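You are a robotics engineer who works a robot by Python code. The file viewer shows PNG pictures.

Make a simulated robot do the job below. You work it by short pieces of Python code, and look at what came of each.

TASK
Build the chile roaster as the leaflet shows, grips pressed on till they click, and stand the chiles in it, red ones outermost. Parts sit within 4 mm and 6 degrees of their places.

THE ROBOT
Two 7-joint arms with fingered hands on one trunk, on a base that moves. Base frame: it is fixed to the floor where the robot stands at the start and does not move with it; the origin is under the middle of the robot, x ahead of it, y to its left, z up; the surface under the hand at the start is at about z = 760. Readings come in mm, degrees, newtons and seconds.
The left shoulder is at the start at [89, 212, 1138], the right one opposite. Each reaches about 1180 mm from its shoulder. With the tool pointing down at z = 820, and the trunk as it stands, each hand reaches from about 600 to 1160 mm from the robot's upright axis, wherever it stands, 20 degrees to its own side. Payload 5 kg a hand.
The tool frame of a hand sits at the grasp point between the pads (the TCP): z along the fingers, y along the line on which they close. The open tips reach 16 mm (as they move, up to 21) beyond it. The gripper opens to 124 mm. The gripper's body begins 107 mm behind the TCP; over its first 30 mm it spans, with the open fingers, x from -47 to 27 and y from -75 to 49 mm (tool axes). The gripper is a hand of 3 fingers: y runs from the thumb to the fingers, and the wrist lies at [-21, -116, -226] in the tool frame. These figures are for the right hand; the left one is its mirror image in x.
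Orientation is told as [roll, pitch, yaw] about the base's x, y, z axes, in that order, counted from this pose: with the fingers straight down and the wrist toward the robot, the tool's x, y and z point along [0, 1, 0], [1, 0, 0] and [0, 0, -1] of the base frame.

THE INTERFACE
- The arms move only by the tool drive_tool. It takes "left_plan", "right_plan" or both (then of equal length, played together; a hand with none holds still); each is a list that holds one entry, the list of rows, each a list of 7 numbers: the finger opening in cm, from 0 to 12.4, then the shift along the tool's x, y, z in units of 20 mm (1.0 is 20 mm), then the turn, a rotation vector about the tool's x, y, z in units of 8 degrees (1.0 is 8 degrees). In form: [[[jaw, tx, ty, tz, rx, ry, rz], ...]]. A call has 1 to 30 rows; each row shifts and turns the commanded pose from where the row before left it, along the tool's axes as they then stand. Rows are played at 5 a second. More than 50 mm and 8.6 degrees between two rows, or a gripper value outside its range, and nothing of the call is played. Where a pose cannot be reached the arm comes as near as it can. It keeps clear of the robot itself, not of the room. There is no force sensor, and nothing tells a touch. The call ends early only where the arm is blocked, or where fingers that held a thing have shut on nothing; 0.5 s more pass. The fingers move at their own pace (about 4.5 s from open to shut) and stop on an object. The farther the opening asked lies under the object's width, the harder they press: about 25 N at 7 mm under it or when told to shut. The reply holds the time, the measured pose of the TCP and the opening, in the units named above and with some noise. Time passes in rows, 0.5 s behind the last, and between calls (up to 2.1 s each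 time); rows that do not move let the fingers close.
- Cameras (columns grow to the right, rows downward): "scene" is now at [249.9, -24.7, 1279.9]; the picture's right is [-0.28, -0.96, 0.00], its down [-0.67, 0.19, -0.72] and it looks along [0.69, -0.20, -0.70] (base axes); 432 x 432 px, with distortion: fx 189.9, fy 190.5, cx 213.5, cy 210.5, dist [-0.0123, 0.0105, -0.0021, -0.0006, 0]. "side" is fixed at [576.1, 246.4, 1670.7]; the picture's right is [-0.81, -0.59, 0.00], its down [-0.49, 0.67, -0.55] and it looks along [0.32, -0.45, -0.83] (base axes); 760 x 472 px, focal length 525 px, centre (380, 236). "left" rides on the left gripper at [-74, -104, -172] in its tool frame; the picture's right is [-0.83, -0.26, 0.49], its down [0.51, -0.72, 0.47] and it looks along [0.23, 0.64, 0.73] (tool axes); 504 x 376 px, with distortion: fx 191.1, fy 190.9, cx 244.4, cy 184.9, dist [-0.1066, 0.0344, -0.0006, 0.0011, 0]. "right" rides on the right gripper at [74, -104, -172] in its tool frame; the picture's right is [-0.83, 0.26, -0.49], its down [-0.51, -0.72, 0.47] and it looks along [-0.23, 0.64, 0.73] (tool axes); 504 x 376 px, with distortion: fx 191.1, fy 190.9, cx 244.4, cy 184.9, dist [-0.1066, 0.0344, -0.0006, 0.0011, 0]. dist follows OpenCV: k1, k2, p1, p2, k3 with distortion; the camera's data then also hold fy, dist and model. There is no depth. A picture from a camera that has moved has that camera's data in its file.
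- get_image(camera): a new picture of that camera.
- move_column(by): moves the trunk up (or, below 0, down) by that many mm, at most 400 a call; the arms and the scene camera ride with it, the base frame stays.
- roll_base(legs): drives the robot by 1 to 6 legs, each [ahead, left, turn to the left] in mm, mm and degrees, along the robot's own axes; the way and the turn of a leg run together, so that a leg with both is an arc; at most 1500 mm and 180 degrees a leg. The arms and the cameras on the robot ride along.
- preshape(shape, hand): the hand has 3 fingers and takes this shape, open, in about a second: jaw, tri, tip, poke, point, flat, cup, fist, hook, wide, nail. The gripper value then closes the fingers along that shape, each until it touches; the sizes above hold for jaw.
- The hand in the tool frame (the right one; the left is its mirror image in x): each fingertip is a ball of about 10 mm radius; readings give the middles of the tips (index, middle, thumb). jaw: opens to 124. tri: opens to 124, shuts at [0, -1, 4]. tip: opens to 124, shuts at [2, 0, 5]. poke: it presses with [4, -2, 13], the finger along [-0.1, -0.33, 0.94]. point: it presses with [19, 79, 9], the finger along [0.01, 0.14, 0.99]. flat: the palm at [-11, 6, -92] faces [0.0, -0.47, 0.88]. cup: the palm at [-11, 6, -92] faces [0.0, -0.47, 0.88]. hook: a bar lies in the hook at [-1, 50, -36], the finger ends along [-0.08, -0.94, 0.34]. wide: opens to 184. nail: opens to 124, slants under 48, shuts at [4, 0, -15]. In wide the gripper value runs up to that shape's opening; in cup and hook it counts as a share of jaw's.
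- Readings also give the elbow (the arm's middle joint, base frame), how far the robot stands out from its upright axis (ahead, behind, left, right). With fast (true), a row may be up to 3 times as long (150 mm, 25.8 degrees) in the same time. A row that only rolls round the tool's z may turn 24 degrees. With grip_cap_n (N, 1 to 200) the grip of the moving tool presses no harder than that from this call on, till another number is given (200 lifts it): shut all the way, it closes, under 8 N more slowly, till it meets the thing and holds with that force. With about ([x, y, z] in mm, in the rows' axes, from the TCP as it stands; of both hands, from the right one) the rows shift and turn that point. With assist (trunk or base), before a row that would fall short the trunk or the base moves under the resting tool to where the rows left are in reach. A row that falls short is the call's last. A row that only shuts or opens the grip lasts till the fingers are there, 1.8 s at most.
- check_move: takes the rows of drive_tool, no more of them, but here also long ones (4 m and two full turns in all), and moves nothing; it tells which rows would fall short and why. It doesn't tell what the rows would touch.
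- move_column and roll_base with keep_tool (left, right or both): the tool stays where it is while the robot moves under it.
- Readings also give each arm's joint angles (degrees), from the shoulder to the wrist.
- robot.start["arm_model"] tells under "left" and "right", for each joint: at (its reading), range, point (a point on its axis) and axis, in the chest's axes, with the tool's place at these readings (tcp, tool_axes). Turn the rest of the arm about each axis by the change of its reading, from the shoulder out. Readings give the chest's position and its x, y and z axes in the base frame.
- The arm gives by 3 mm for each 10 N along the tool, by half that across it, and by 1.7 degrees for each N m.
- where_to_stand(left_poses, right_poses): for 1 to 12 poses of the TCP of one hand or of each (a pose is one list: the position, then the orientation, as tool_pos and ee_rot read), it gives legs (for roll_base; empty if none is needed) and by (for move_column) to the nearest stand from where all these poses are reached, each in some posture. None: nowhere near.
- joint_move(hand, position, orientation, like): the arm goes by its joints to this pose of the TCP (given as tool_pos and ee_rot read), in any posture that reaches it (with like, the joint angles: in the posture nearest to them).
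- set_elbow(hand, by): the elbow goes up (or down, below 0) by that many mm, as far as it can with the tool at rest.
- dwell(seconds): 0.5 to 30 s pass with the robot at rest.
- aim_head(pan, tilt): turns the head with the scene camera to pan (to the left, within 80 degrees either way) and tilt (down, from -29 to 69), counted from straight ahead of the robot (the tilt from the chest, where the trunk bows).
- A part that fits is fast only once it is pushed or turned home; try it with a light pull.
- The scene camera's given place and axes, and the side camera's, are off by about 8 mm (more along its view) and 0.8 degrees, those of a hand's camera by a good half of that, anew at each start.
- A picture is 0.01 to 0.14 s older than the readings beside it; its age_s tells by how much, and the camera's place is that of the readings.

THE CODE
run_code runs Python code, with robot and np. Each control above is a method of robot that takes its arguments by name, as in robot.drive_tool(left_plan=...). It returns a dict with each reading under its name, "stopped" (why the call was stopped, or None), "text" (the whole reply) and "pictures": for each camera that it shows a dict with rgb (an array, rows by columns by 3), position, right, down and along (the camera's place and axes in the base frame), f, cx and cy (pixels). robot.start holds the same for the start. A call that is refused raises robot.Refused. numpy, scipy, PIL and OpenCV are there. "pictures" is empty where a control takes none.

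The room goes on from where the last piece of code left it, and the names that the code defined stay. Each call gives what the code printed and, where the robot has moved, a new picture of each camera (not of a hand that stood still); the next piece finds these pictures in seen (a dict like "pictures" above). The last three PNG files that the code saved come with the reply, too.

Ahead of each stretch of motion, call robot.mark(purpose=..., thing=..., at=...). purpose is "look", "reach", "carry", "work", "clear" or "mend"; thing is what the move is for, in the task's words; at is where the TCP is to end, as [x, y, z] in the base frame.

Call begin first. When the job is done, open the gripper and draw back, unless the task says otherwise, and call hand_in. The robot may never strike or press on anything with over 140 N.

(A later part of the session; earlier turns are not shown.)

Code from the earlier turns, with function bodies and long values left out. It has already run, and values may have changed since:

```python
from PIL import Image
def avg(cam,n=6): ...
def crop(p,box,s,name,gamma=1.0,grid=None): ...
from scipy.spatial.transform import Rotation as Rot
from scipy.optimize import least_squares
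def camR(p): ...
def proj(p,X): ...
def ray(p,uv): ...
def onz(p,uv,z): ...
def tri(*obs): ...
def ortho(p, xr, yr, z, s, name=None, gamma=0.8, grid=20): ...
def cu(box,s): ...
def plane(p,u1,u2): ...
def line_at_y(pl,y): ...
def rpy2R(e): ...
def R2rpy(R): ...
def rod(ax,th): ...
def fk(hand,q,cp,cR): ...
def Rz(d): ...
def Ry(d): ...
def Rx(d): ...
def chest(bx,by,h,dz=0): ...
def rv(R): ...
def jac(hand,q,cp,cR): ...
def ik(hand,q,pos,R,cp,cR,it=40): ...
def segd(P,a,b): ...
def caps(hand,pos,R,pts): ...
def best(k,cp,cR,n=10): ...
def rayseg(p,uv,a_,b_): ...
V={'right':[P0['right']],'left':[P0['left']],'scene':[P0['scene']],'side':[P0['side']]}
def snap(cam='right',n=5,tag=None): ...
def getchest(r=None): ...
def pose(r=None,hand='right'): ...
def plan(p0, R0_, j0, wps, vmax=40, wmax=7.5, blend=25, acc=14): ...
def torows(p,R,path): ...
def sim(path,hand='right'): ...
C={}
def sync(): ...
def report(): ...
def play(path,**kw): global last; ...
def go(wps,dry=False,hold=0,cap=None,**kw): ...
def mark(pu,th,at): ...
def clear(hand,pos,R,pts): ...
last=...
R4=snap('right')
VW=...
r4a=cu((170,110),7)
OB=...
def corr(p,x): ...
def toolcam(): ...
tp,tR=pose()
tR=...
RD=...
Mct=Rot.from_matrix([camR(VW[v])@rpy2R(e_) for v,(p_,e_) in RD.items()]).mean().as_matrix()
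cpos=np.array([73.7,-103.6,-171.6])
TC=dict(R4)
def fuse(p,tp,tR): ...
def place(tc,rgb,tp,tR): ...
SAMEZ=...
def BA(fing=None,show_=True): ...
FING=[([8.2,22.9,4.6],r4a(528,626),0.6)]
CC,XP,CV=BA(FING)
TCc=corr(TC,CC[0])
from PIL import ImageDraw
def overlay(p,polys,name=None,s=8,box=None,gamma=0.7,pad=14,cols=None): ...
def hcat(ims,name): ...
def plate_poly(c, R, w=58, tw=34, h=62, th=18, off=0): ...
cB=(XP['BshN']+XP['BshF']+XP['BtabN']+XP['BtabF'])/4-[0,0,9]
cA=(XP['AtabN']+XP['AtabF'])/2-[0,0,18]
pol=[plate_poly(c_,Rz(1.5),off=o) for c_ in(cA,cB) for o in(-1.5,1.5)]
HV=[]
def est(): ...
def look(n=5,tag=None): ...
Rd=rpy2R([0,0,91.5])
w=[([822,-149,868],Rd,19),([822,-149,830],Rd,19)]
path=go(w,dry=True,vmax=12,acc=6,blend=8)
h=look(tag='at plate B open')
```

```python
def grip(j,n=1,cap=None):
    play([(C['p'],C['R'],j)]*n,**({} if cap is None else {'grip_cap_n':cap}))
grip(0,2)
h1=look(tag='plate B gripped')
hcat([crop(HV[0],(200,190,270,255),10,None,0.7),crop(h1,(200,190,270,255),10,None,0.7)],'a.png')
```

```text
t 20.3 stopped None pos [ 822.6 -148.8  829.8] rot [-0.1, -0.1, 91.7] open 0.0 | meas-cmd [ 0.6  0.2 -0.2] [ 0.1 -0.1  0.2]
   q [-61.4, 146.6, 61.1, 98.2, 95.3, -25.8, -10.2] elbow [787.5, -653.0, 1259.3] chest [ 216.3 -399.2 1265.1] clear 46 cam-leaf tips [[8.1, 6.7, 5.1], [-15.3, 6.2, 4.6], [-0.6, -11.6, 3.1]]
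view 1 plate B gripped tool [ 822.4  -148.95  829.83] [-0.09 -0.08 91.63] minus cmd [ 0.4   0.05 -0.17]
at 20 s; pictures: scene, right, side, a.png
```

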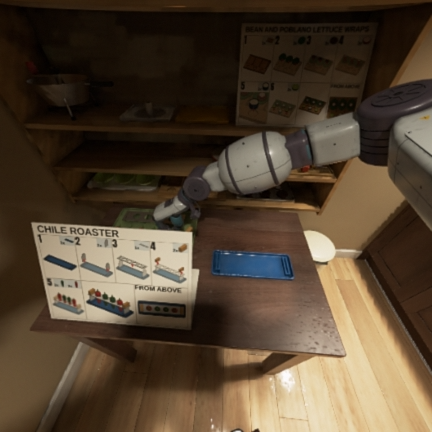

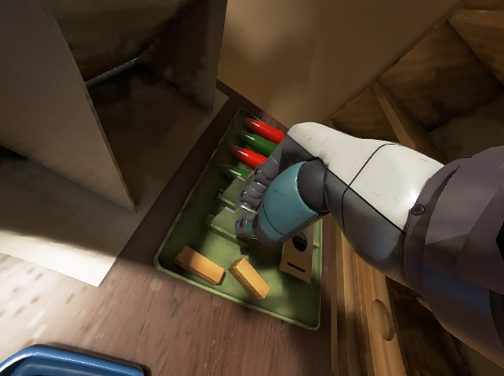

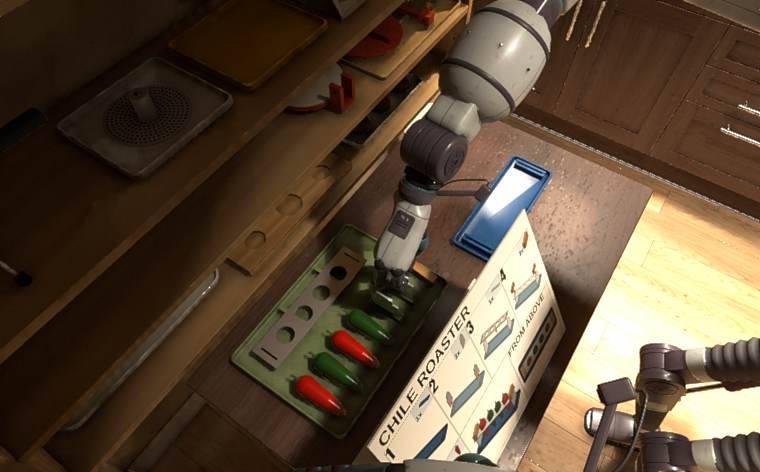

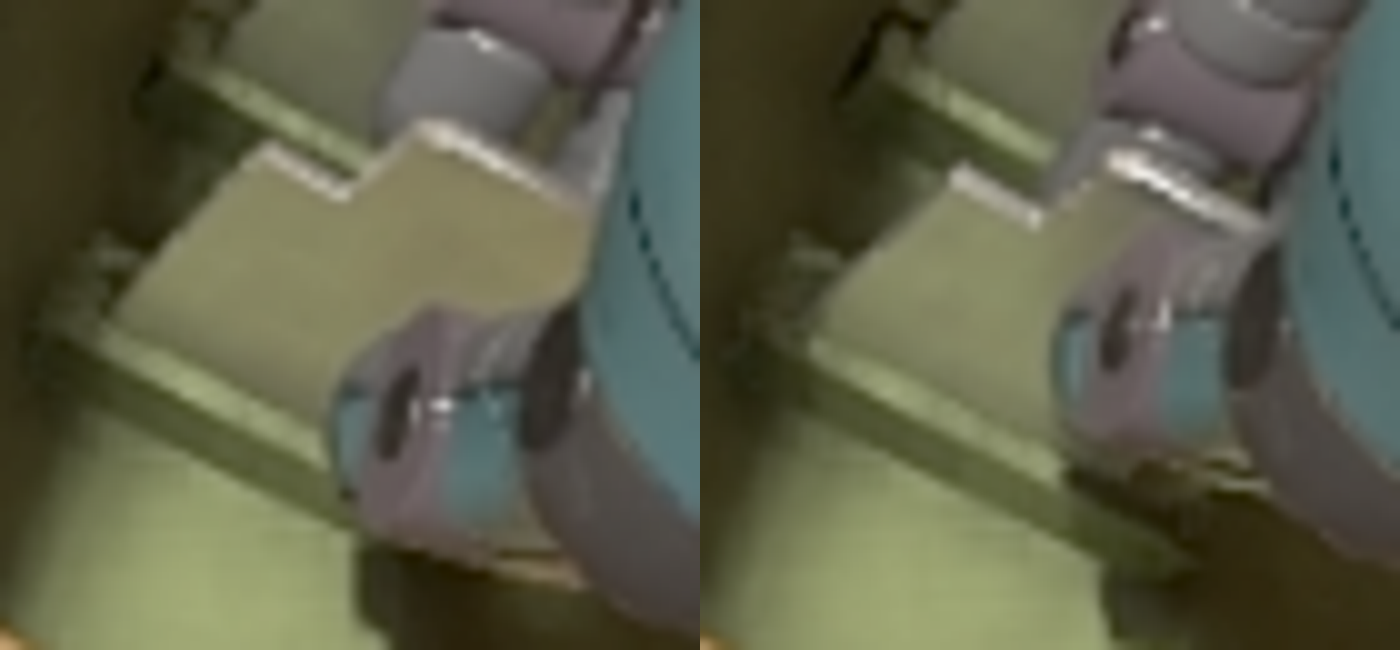

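```python
mark('carry','first end plate',[822,-148.5,872])
go([([822,-148.5,872],Rd,0)],vmax=12,acc=6)
h2=look(tag='plate B lifted'); sd_=corr(avg('side'),CC[1])
hcat([crop(h1,(200,190,270,255),10,None,0.7),crop(h2,(200,190,270,255),10,None,0.7)],'a.png')
crop(sd_,(365,235,435,315),12,'b.png',0.6,10)
```

```text
t 21.8 stopped None pos [ 821.3 -147.9  871.8] rot [-0.1, 0.0, 91.7] open 0.0 | meas-cmd [-0.7  0.6 -0.2] [ 0.  -0.1  0.2]
   q [-58.1, 145.7, 61.9, 100.3, 97.2, -28.1, -9.8] elbow [785.1, -660.5, 1284.1] chest [ 216.1 -399.4 1265.1] clear 40 cam-leaf tips [[11.7, 3.7, 5.3], [-15.1, 7.6, 4.6], [-0.3, -11.7, 3.3]]
view 2 plate B lifted tool [ 821.03 -148.49  871.1 ] [-0.13 -0.07 91.66] minus cmd [-0.97  0.01 -0.9 ]
at 22 s; pictures: scene, right, side, a.png, b.png
```

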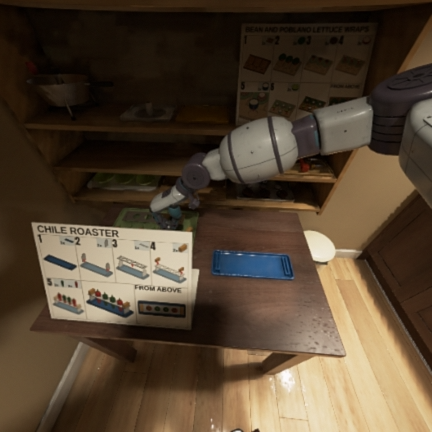

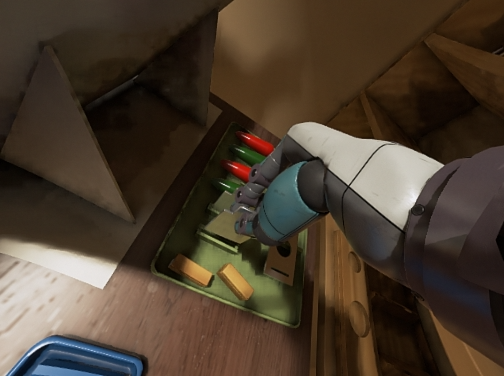

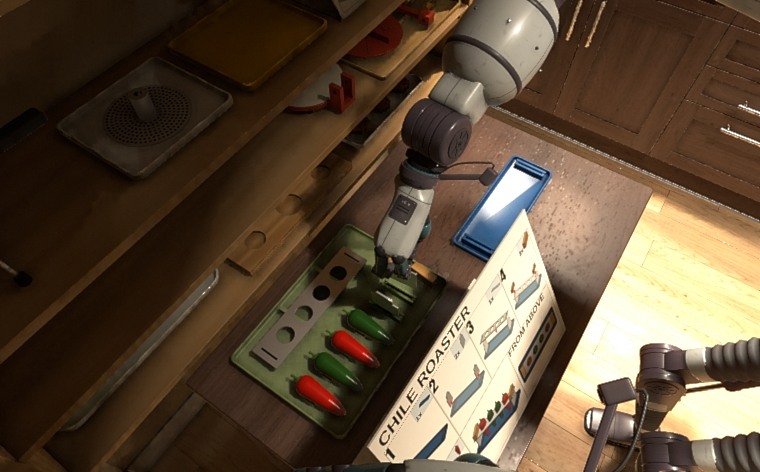

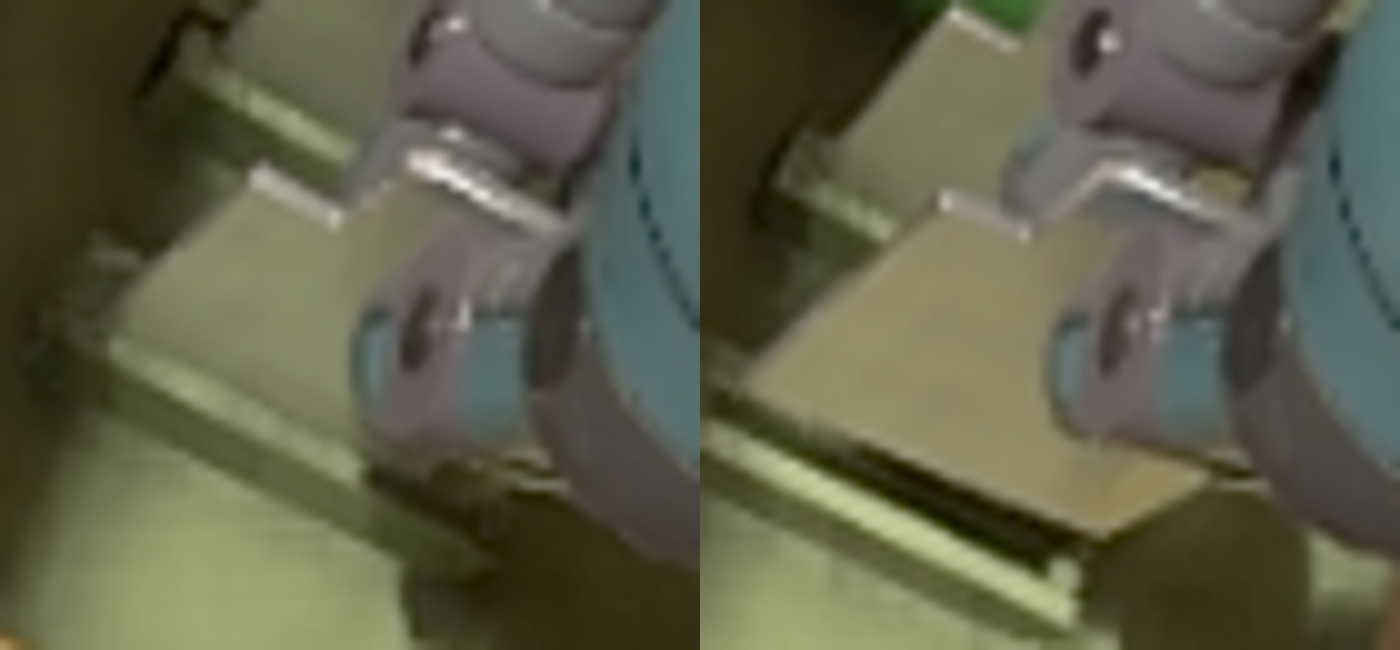

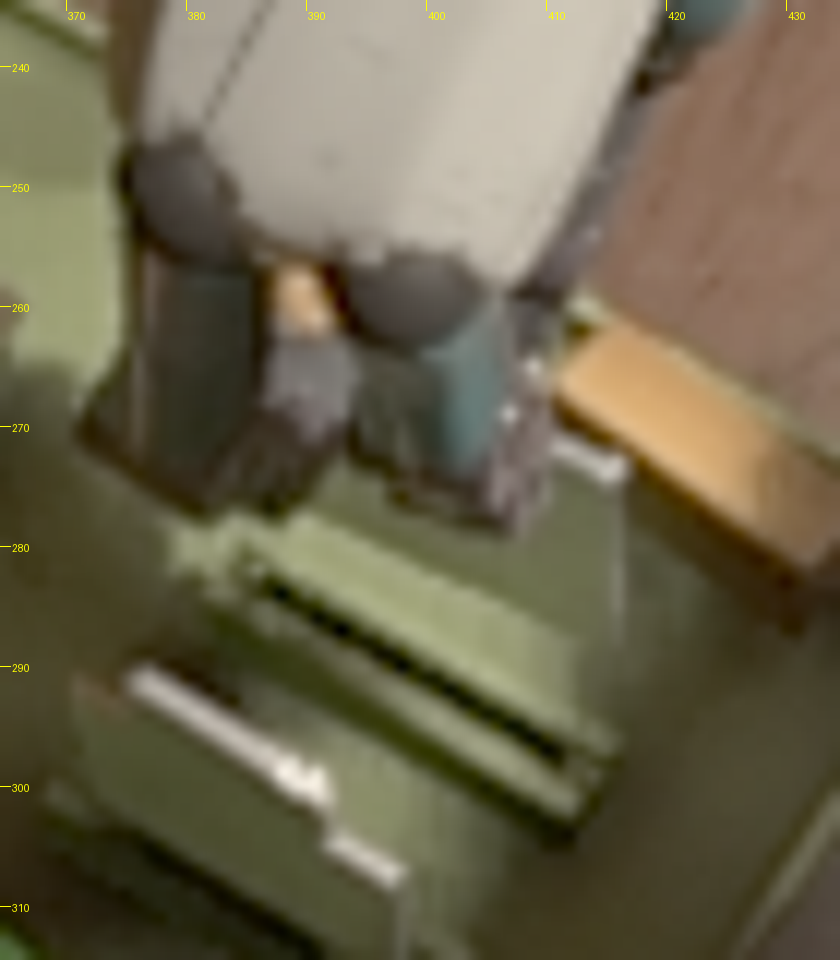

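```python
PW,PTW,PTH,PT=58,34.5,18,3.0
def ppt(n,h,face=-1):
    x,z={'bN':(-PW/2,-h),'bF':(PW/2,-h),'sN':(-PW/2,0),'iN':(-PTW/2,0),'tN':(-PTW/2,PTH),'tF':(PTW/2,PTH),'iF':(PTW/2,0),'sF':(PW/2,0)}[n]; return np.array([x,face*PT/2,z])
def fitplate(view,obs,extra=(),h=None,tips=True):
    tp,tR=view['tp'],view['tR']; T=np.array(view['tips'])@tR.T+tp
    def res(x):
        R=Rot.from_euler('xyz',x[3:6],degrees=True).as_matrix(); hh=x[6]; out=[]
        for n,uv in obs.items(): out.append((proj(view,x[:3]+R@ppt(n,hh))-uv)/0.3)
        for cam,n,face,uv,sg in extra: out.append((proj(cam,x[:3]+R@ppt(n,hh,face))-uv)/sg)
        d=(T-x[:3])@R[:,1]
        if tips: out.append([(d[0]-d[1])/0.7,((d[0]+d[1])/2+d[2])/1.2])
        out.append([(hh-(h or 62))/(0.05 if h else 3)])
        return np.concatenate(out)
    so=least_squares(res,np.r_[tp,0,0,0,62]); x=so.x; R=Rot.from_euler('xyz',x[3:6],degrees=True).as_matrix()
    print('plate',x,'\n sd',np.sqrt(np.diag(np.linalg.inv(so.jac.T@so.jac))),'\n res',so.fun.round(1),'tipd',(T-x[:3])@R[:,1])
    bot=x[:3]+R@[0,0,-x[6]]; print(' bottom',bot,'in tool: shoulder',tR.T@(x[:3]-tp),'bottom',tR.T@(bot-tp))
    return x[:3],R,x[6]
k=cu((200,190),10); ks=cu((365,235),12)
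c_,R_,hh=fitplate(h2,dict(bN=k(45,385),bF=k(408,538),sN=k(243,210),iN=k(325,243),tN=k(415,180)),extra=[(sd_,'sN',0,ks(624,470),0.7),(sd_,'bN',0,ks(618,650),1.0)])
pol=[plate_poly(c_,R_,h=hh,off=o) for o in(-1.5,1.5)]
hcat([overlay(h2,pol,s=11,pad=6),overlay(sd_,pol,s=11,pad=6)],'a.png')
```

```text
plate [ 820.33 -152.07  868.96   -4.5     2.06    7.75   58.22] 
 sd [0.27 0.44 0.89 0.77 0.56 0.53 1.63] 
 res [-1.   0.6  0.4 -0.9 -0.8 -1.3  2.   1.4 -0.6 -0.1 -0.9  1.3 -0.  -0.1 -1.3  0.8 -1.3] tipd [ 8.63  9.52 -8.1 ]
 bottom [ 818.88 -156.88  810.95] in tool: shoulder [ 0.8  -3.56  2.13] bottom [ 2.52 -8.39 60.13]
at 22 s; pictures: a.png
```

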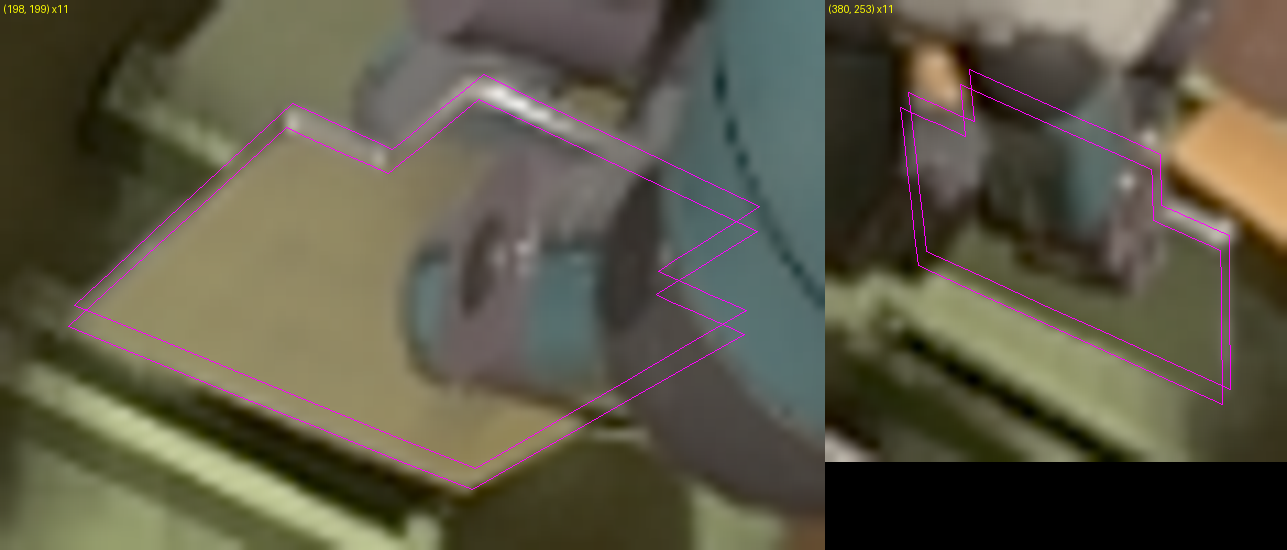

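```python
def inhand(view,c,R): return view['tR'].T@(c-view['tp']),view['tR'].T@R
def toolfor(ih,c,R):
    tR=R@ih[1].T; return np.asarray(c,float)-tR@ih[0],tR
IH=inhand(h2,c_+R_@[0,0,-hh],R_)
tp_,tR_=toolfor(IH,[762.9,-579.1,795],Rz(1.9)); print(tp_,R2rpy(tR_))
w=[([815,-270,880],Rd,0),(tp_+[0,15,22],tR_,0),(tp_,tR_,0)]
path=plan(C['p'],C['R'],C['j'],w,vmax=36,acc=10); assert sim(path)>25
mark('carry','first end plate',tp_)
play(path)
h3=look(tag='B above slotR'); sd_=corr(avg('side'),CC[1]); sc_=avg('scene')
crop(h3,(180,190,280,270),12,'a.png',0.7,10)
crop(sd_,(500,115,570,190),13,'b.png',0.7,10)
```

```text
[ 763.88 -575.8   855.67] [-1.7  -4.76 85.79]
sim rows 16 clear 39 cam-leaf margin 2 err 0.3 q [-54.  88.  55. 122. 109. -35. -53.] elbow [  507. -1027.  1239.]
t 25.5 stopped None pos [ 765.8 -575.9  856.4] rot [-1.5, -4.7, 86.0] open 0.0 | meas-cmd [ 1.92 -0.1   0.73] [-0.05  0.2   0.23]
   q [-43.8, 88.2, 44.5, 122.1, 108.8, -36.2, -52.8] elbow [505.4, -1026.7, 1235.4] chest [ 216.1 -399.5 1265.1] clear 211 wrist-table tips [[3.6, 5.9, 5.1], [-15.0, 4.8, 3.5], [0.3, -10.6, 3.2]]
view 3 B above slotR tool [ 764.29 -575.67  855.66] [-1.56 -4.75 86.02] minus cmd [ 0.41  0.13 -0.  ]
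at 25 s; pictures: scene, right, side, a.png, b.png
```

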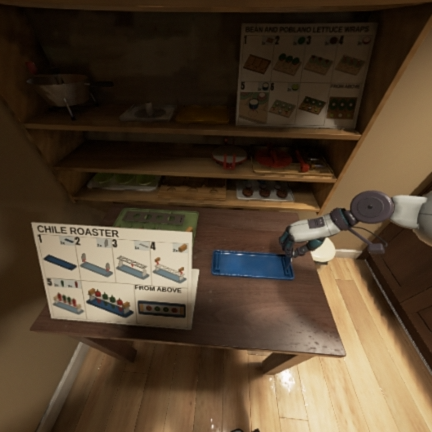

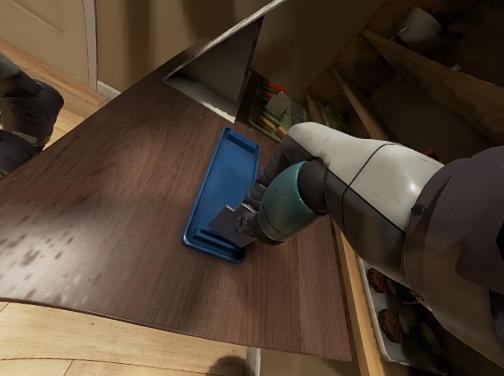

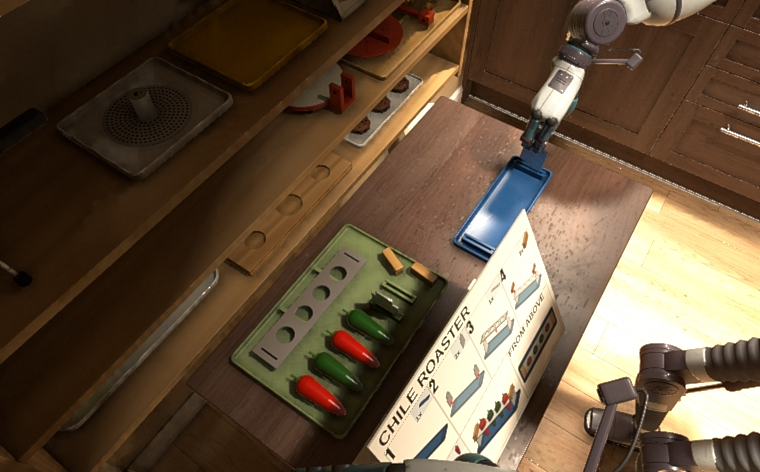

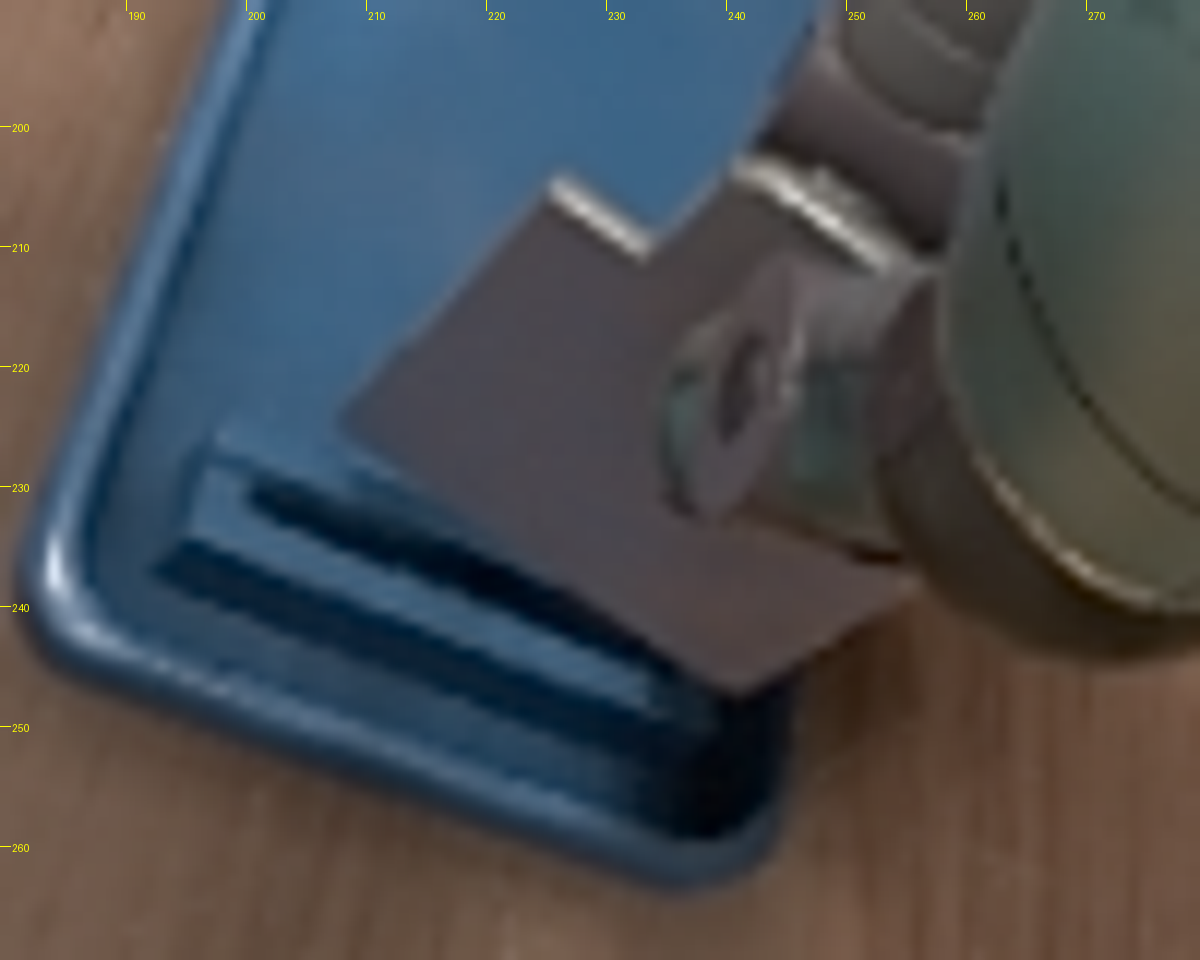

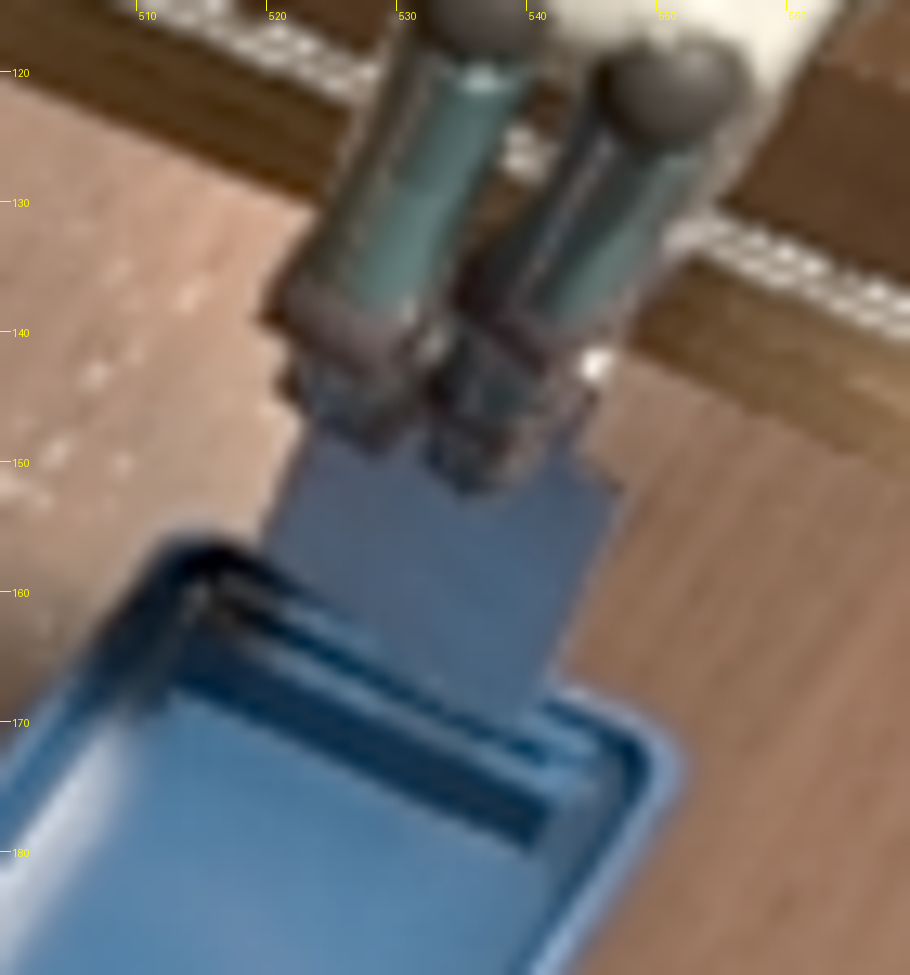

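```python
grip(0,1,cap=10)
h4=look(tag='B above slotR cap10'); sd_=corr(avg('side'),CC[1])
crop(h4,(180,190,280,270),12,'a.png',0.7,10)
crop(sd_,(500,115,570,190),13,'b.png',0.7,10)
```

```text
t 26.1 stopped None pos [ 766.  -575.7  856.5] rot [-1.5, -4.6, 86.0] open 0.0 | meas-cmd [2.12 0.1  0.83] [-0.15  0.21  0.23]
   q [-43.8, 88.2, 44.5, 122.1, 108.7, -36.3, -52.6] elbow [506.2, -1024.6, 1235.4] chest [ 216.2 -399.4 1265.1] clear 211 wrist-table tips [[9.5, 6.0, 5.1], [-15.0, 4.8, 3.5], [3.0, -12.0, 2.7]]
view 4 B above slotR cap10 tool [ 764.5  -575.48  855.74] [-1.57 -4.67 86.02] minus cmd [0.62 0.32 0.07]
at 26 s; pictures: scene, side, a.png, b.png
```

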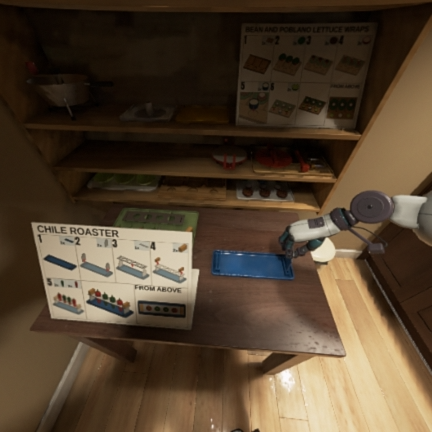

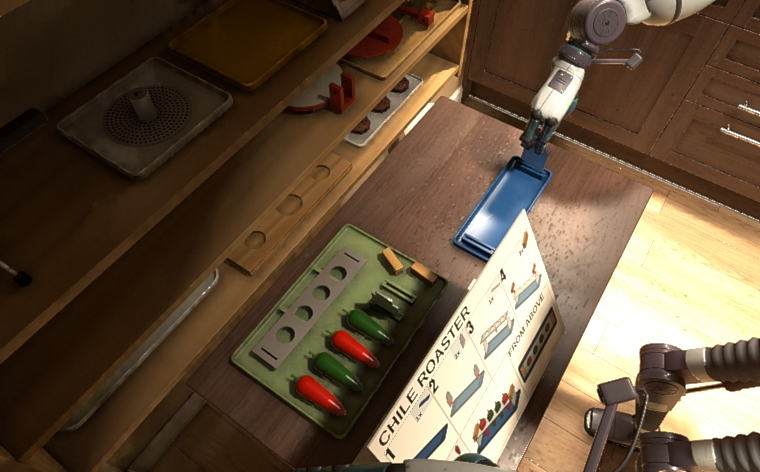

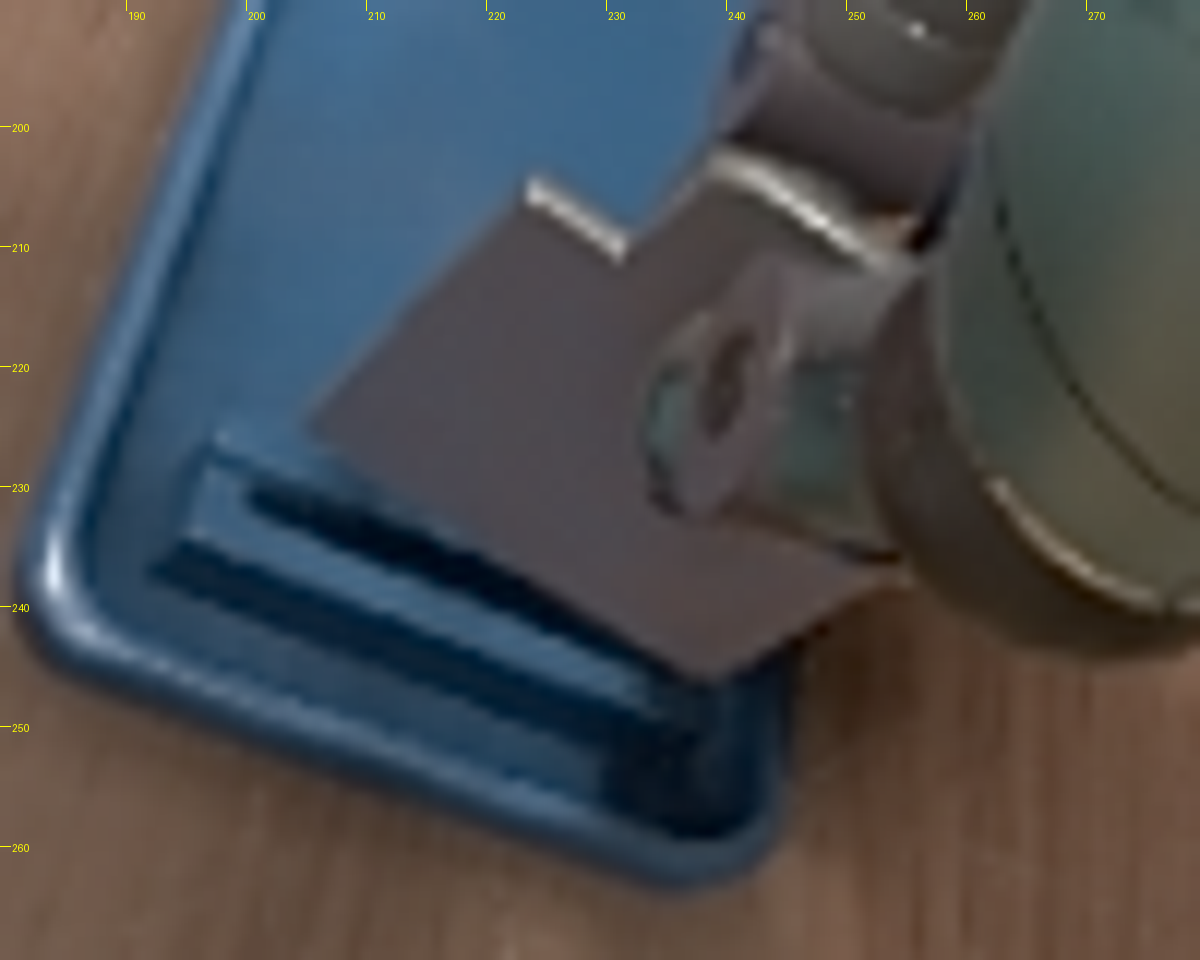

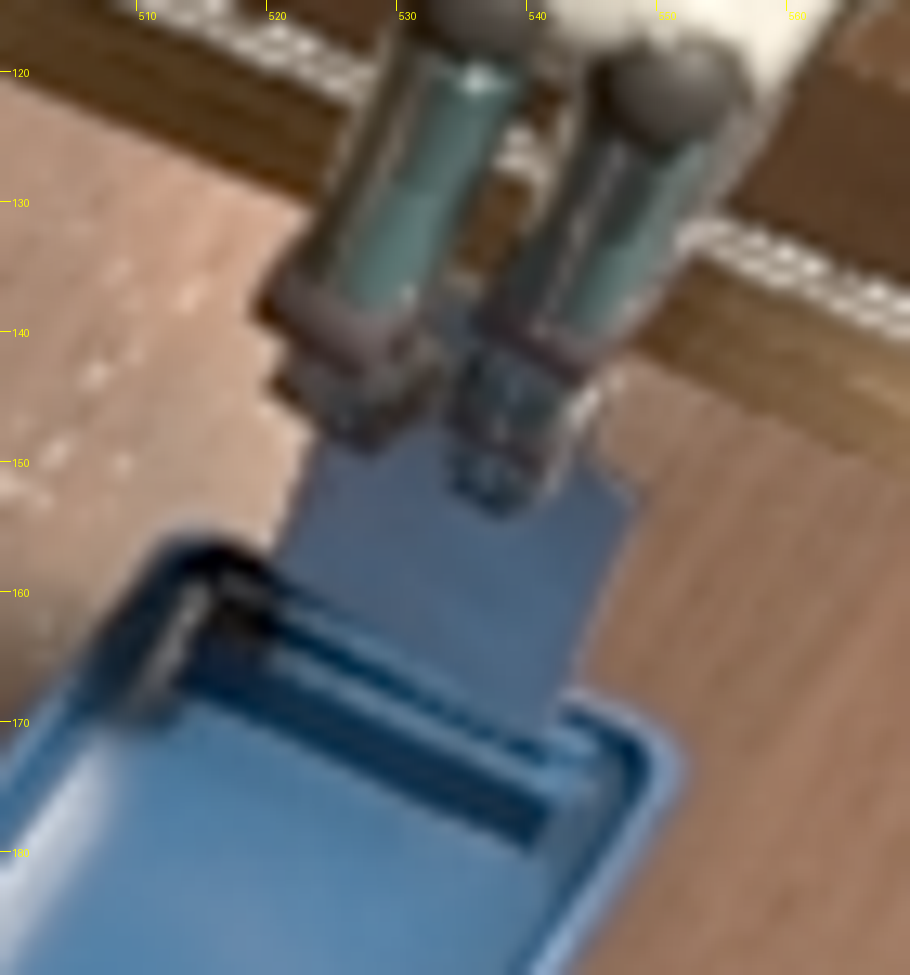

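```python
ims=[]
for i in range(3):
    last=robot.dwell(seconds=0.5); print(last['time_s'],last['right_fingertips'],last['right_tool_pos'],last['right_opening'])
    ims.append(crop(robot.get_image(camera='right')['pictures']['right'],(195,195,260,255),7,None,0.7))
hcat(ims,'a.png')
```

```text
26.6 [[7.5, 7.1, 5.5], [-15.2, 5.8, 4.7], [2.7, -11.2, 3.1]] [766.0, -575.7, 856.5] 0.0
27.1 [[7.2, 5.5, 5.5], [-15.8, 5.8, 3.9], [2.7, -11.2, 3.1]] [766.0, -575.7, 856.5] 0.0
27.6 [[7.2, 5.5, 5.5], [-15.8, 5.8, 3.9], [2.7, -11.2, 3.1]] [766.0, -575.7, 856.5] 0.0
at 28 s; pictures: scene, side, a.png
```

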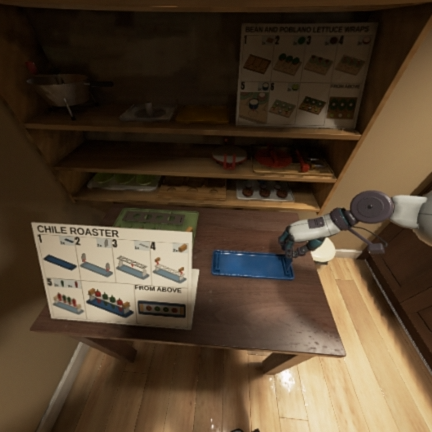

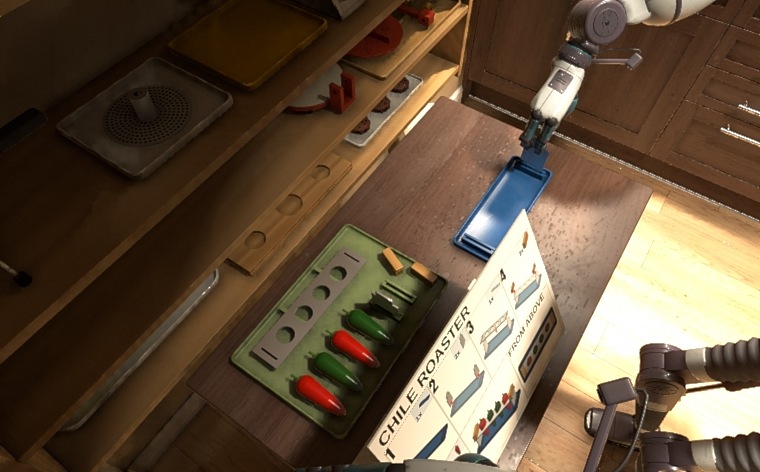

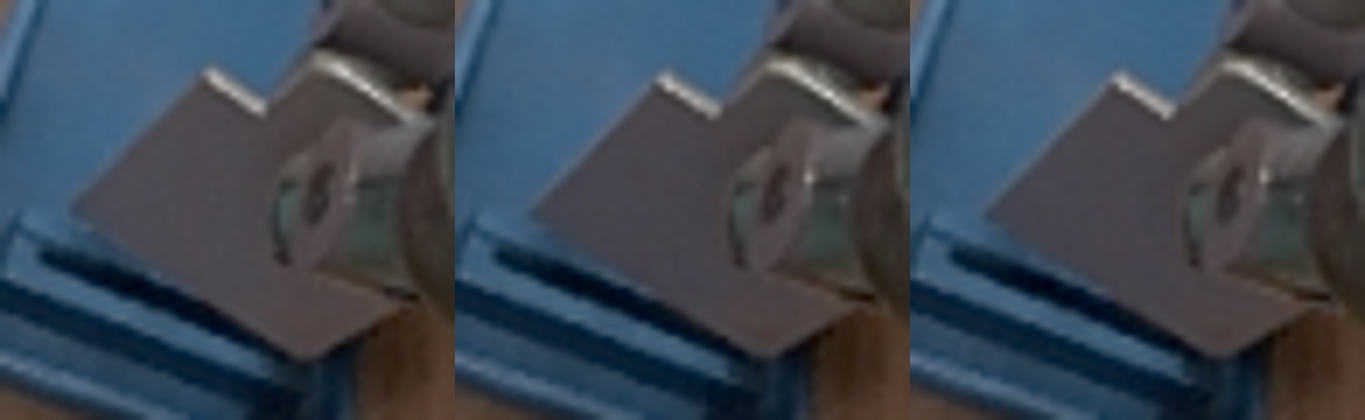

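```python
h5=look(n=8,tag='B above slotR settled'); sd_=corr(avg('side',8),CC[1])
crop(h5,(185,195,260,260),16,'a.png',0.6,10)
crop(sd_,(505,135,555,185),20,'b.png',0.7,10)
```

```text
view 5 B above slotR settled tool [ 764.55 -575.49  855.69] [-1.56 -4.67 86.02] minus cmd [0.66 0.31 0.02]
at 28 s; pictures: a.png, b.png
```

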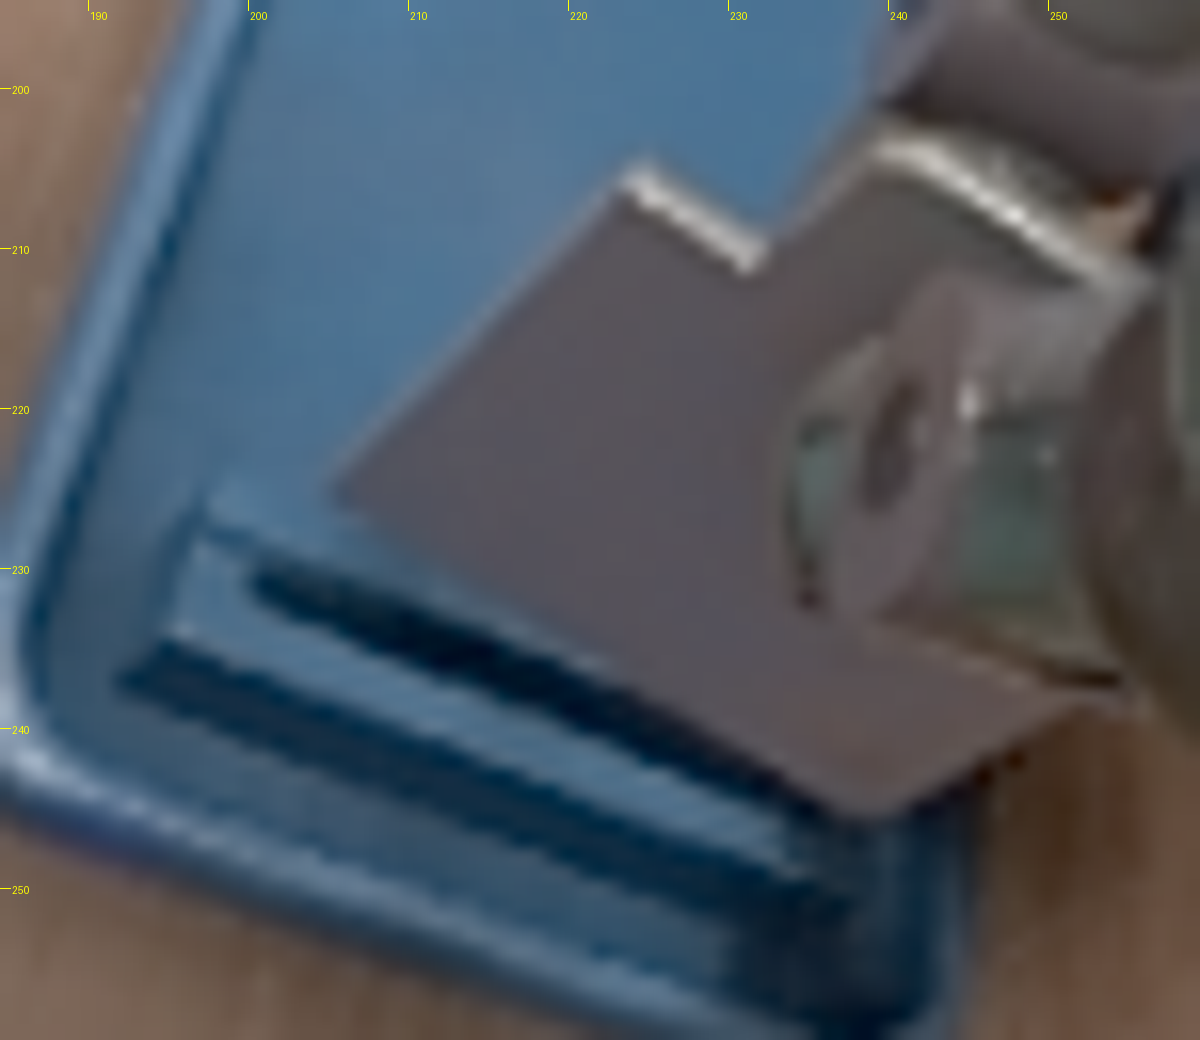

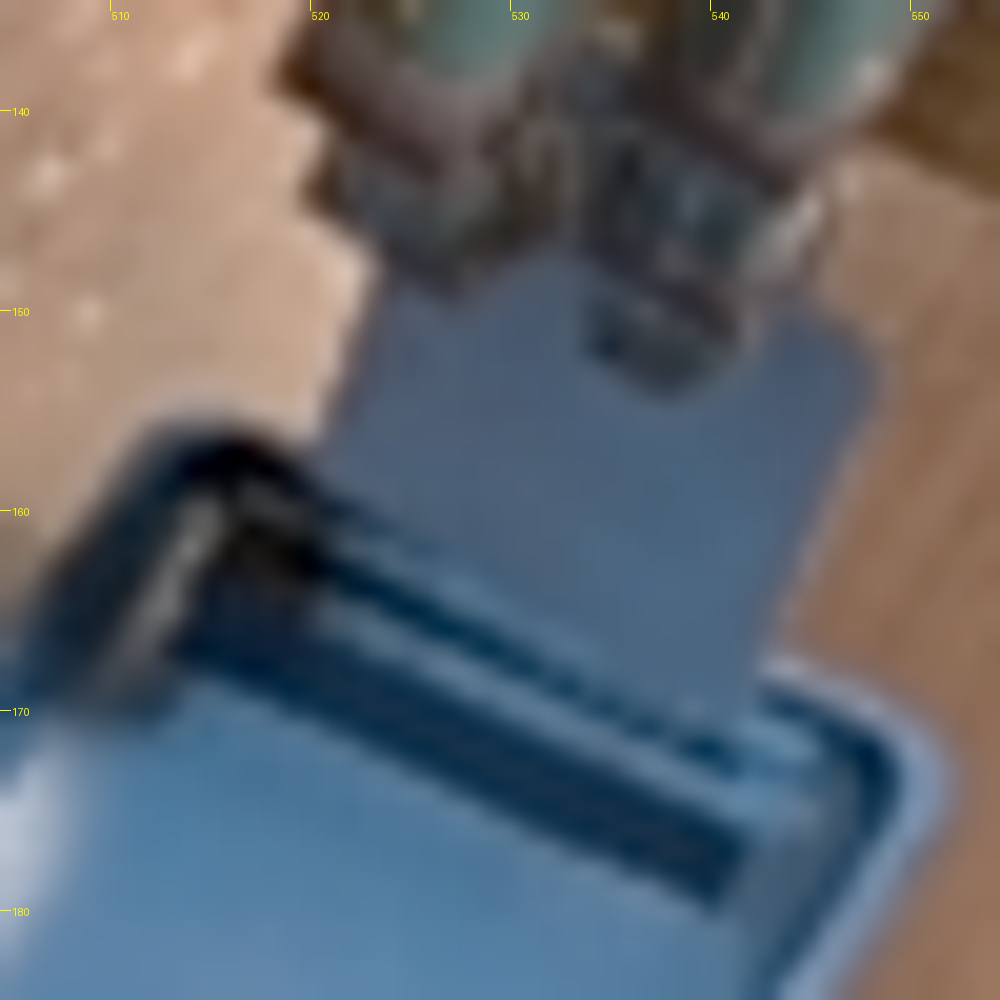

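```python
from scipy.ndimage import map_coordinates
def samp(img,uv):
    return np.stack([map_coordinates(img[...,c],[uv[...,1]-0.5,uv[...,0]-0.5],order=3,mode='nearest') for c in range(3)],-1)
def findedge(p,A,B,rng_=1.3,sign=0,chroma=0):
    # mean offset of an image edge from the projected 3D piece A-B; sign: +1 brighter on the normal's side
    X=A+np.linspace(0,1,9)[:,None]*(B-A); uv=proj(p,X); t=uv[-1]-uv[0]; t/=np.linalg.norm(t); n=np.array([-t[1],t[0]])
    H,W=p['rgb'].shape[:2]
    if uv.min()<2 or uv[:,0].max()>W-2 or uv[:,1].max()>H-2: return None
    o=np.arange(-rng_-0.5,rng_+0.51,0.1); x0,y0=np.maximum(uv.min(0).astype(int)-8,0); x1,y1=uv.max(0).astype(int)+9
    pr=samp(p['rgb'][y0:y1,x0:x1],uv[:,None]+o[None,:,None]*n-[x0,y0]).mean(0); g=pr[10:]-pr[:-10]; o=o[5:-5]
    if chroma: g=g-chroma*g.mean(1,keepdims=True)
    m=np.linalg.norm(g,axis=1) if sign==0 else sign*g.sum(1)/1.73
    i=m.argmax()
    if i in(0,len(m)-1) or m[i]<4: return None
    return uv[4]+o[i]*n,n,m[i]
ims=[ortho(p,(715,810),(-600,-560),781.6,9,gamma=0.6,grid=10) for p in (h5,CV['r2'],CV['r3'],corr(V['side'][4],CC[1]))]; hcat(ims,'a.png')
ims=[ortho(p,(705,800),(-355,-315),781.6,9,gamma=0.6,grid=10) for p in (CV['r4'],CV['r2'],CV['r3'],corr(V['side'][4],CC[1]))]; hcat(ims,'b.png')
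k=cu((185,195),16); ks=cu((505,135),20)
c_,R_,hh=fitplate(h5,dict(bN=k(325,497),bF=k(862,828),sN=k(618,187),iN=k(747,276),tN=k(868,152)),extra=[(sd_,'sN',0,ks(886,362),0.7),(sd_,'bN',1,ks(738,725),0.7),(sd_,'bF',1,ks(310,465),0.7)])
pol=[plate_poly(c_,R_,h=hh,off=o) for o in(-1.5,1.5)]
hcat([overlay(h5,pol,s=11,pad=6),overlay(sd_,pol,s=11,pad=6)],'c.png')
```

```text
plate [ 762.14 -577.84  851.72   -1.09   -1.15   -7.75   58.02] 
 sd [0.29 0.44 0.75 0.67 0.36 0.55 1.16] 
 res [-2.7 -0.1  2.3  0.1 -1.  -0.2  0.5 -0.8  1.4  1.   0.4  2.2 -0.1  1.7 -0.3  0.1 -2.3  0.5 -1.3] tipd [ 8.15  9.74 -8.39]
 bottom [ 763.15 -579.09  793.72] in tool: shoulder [ 2.34 -2.83  3.69] bottom [ 2.83 -8.72 61.4 ]
at 28 s; pictures: a.png, b.png, c.png
```

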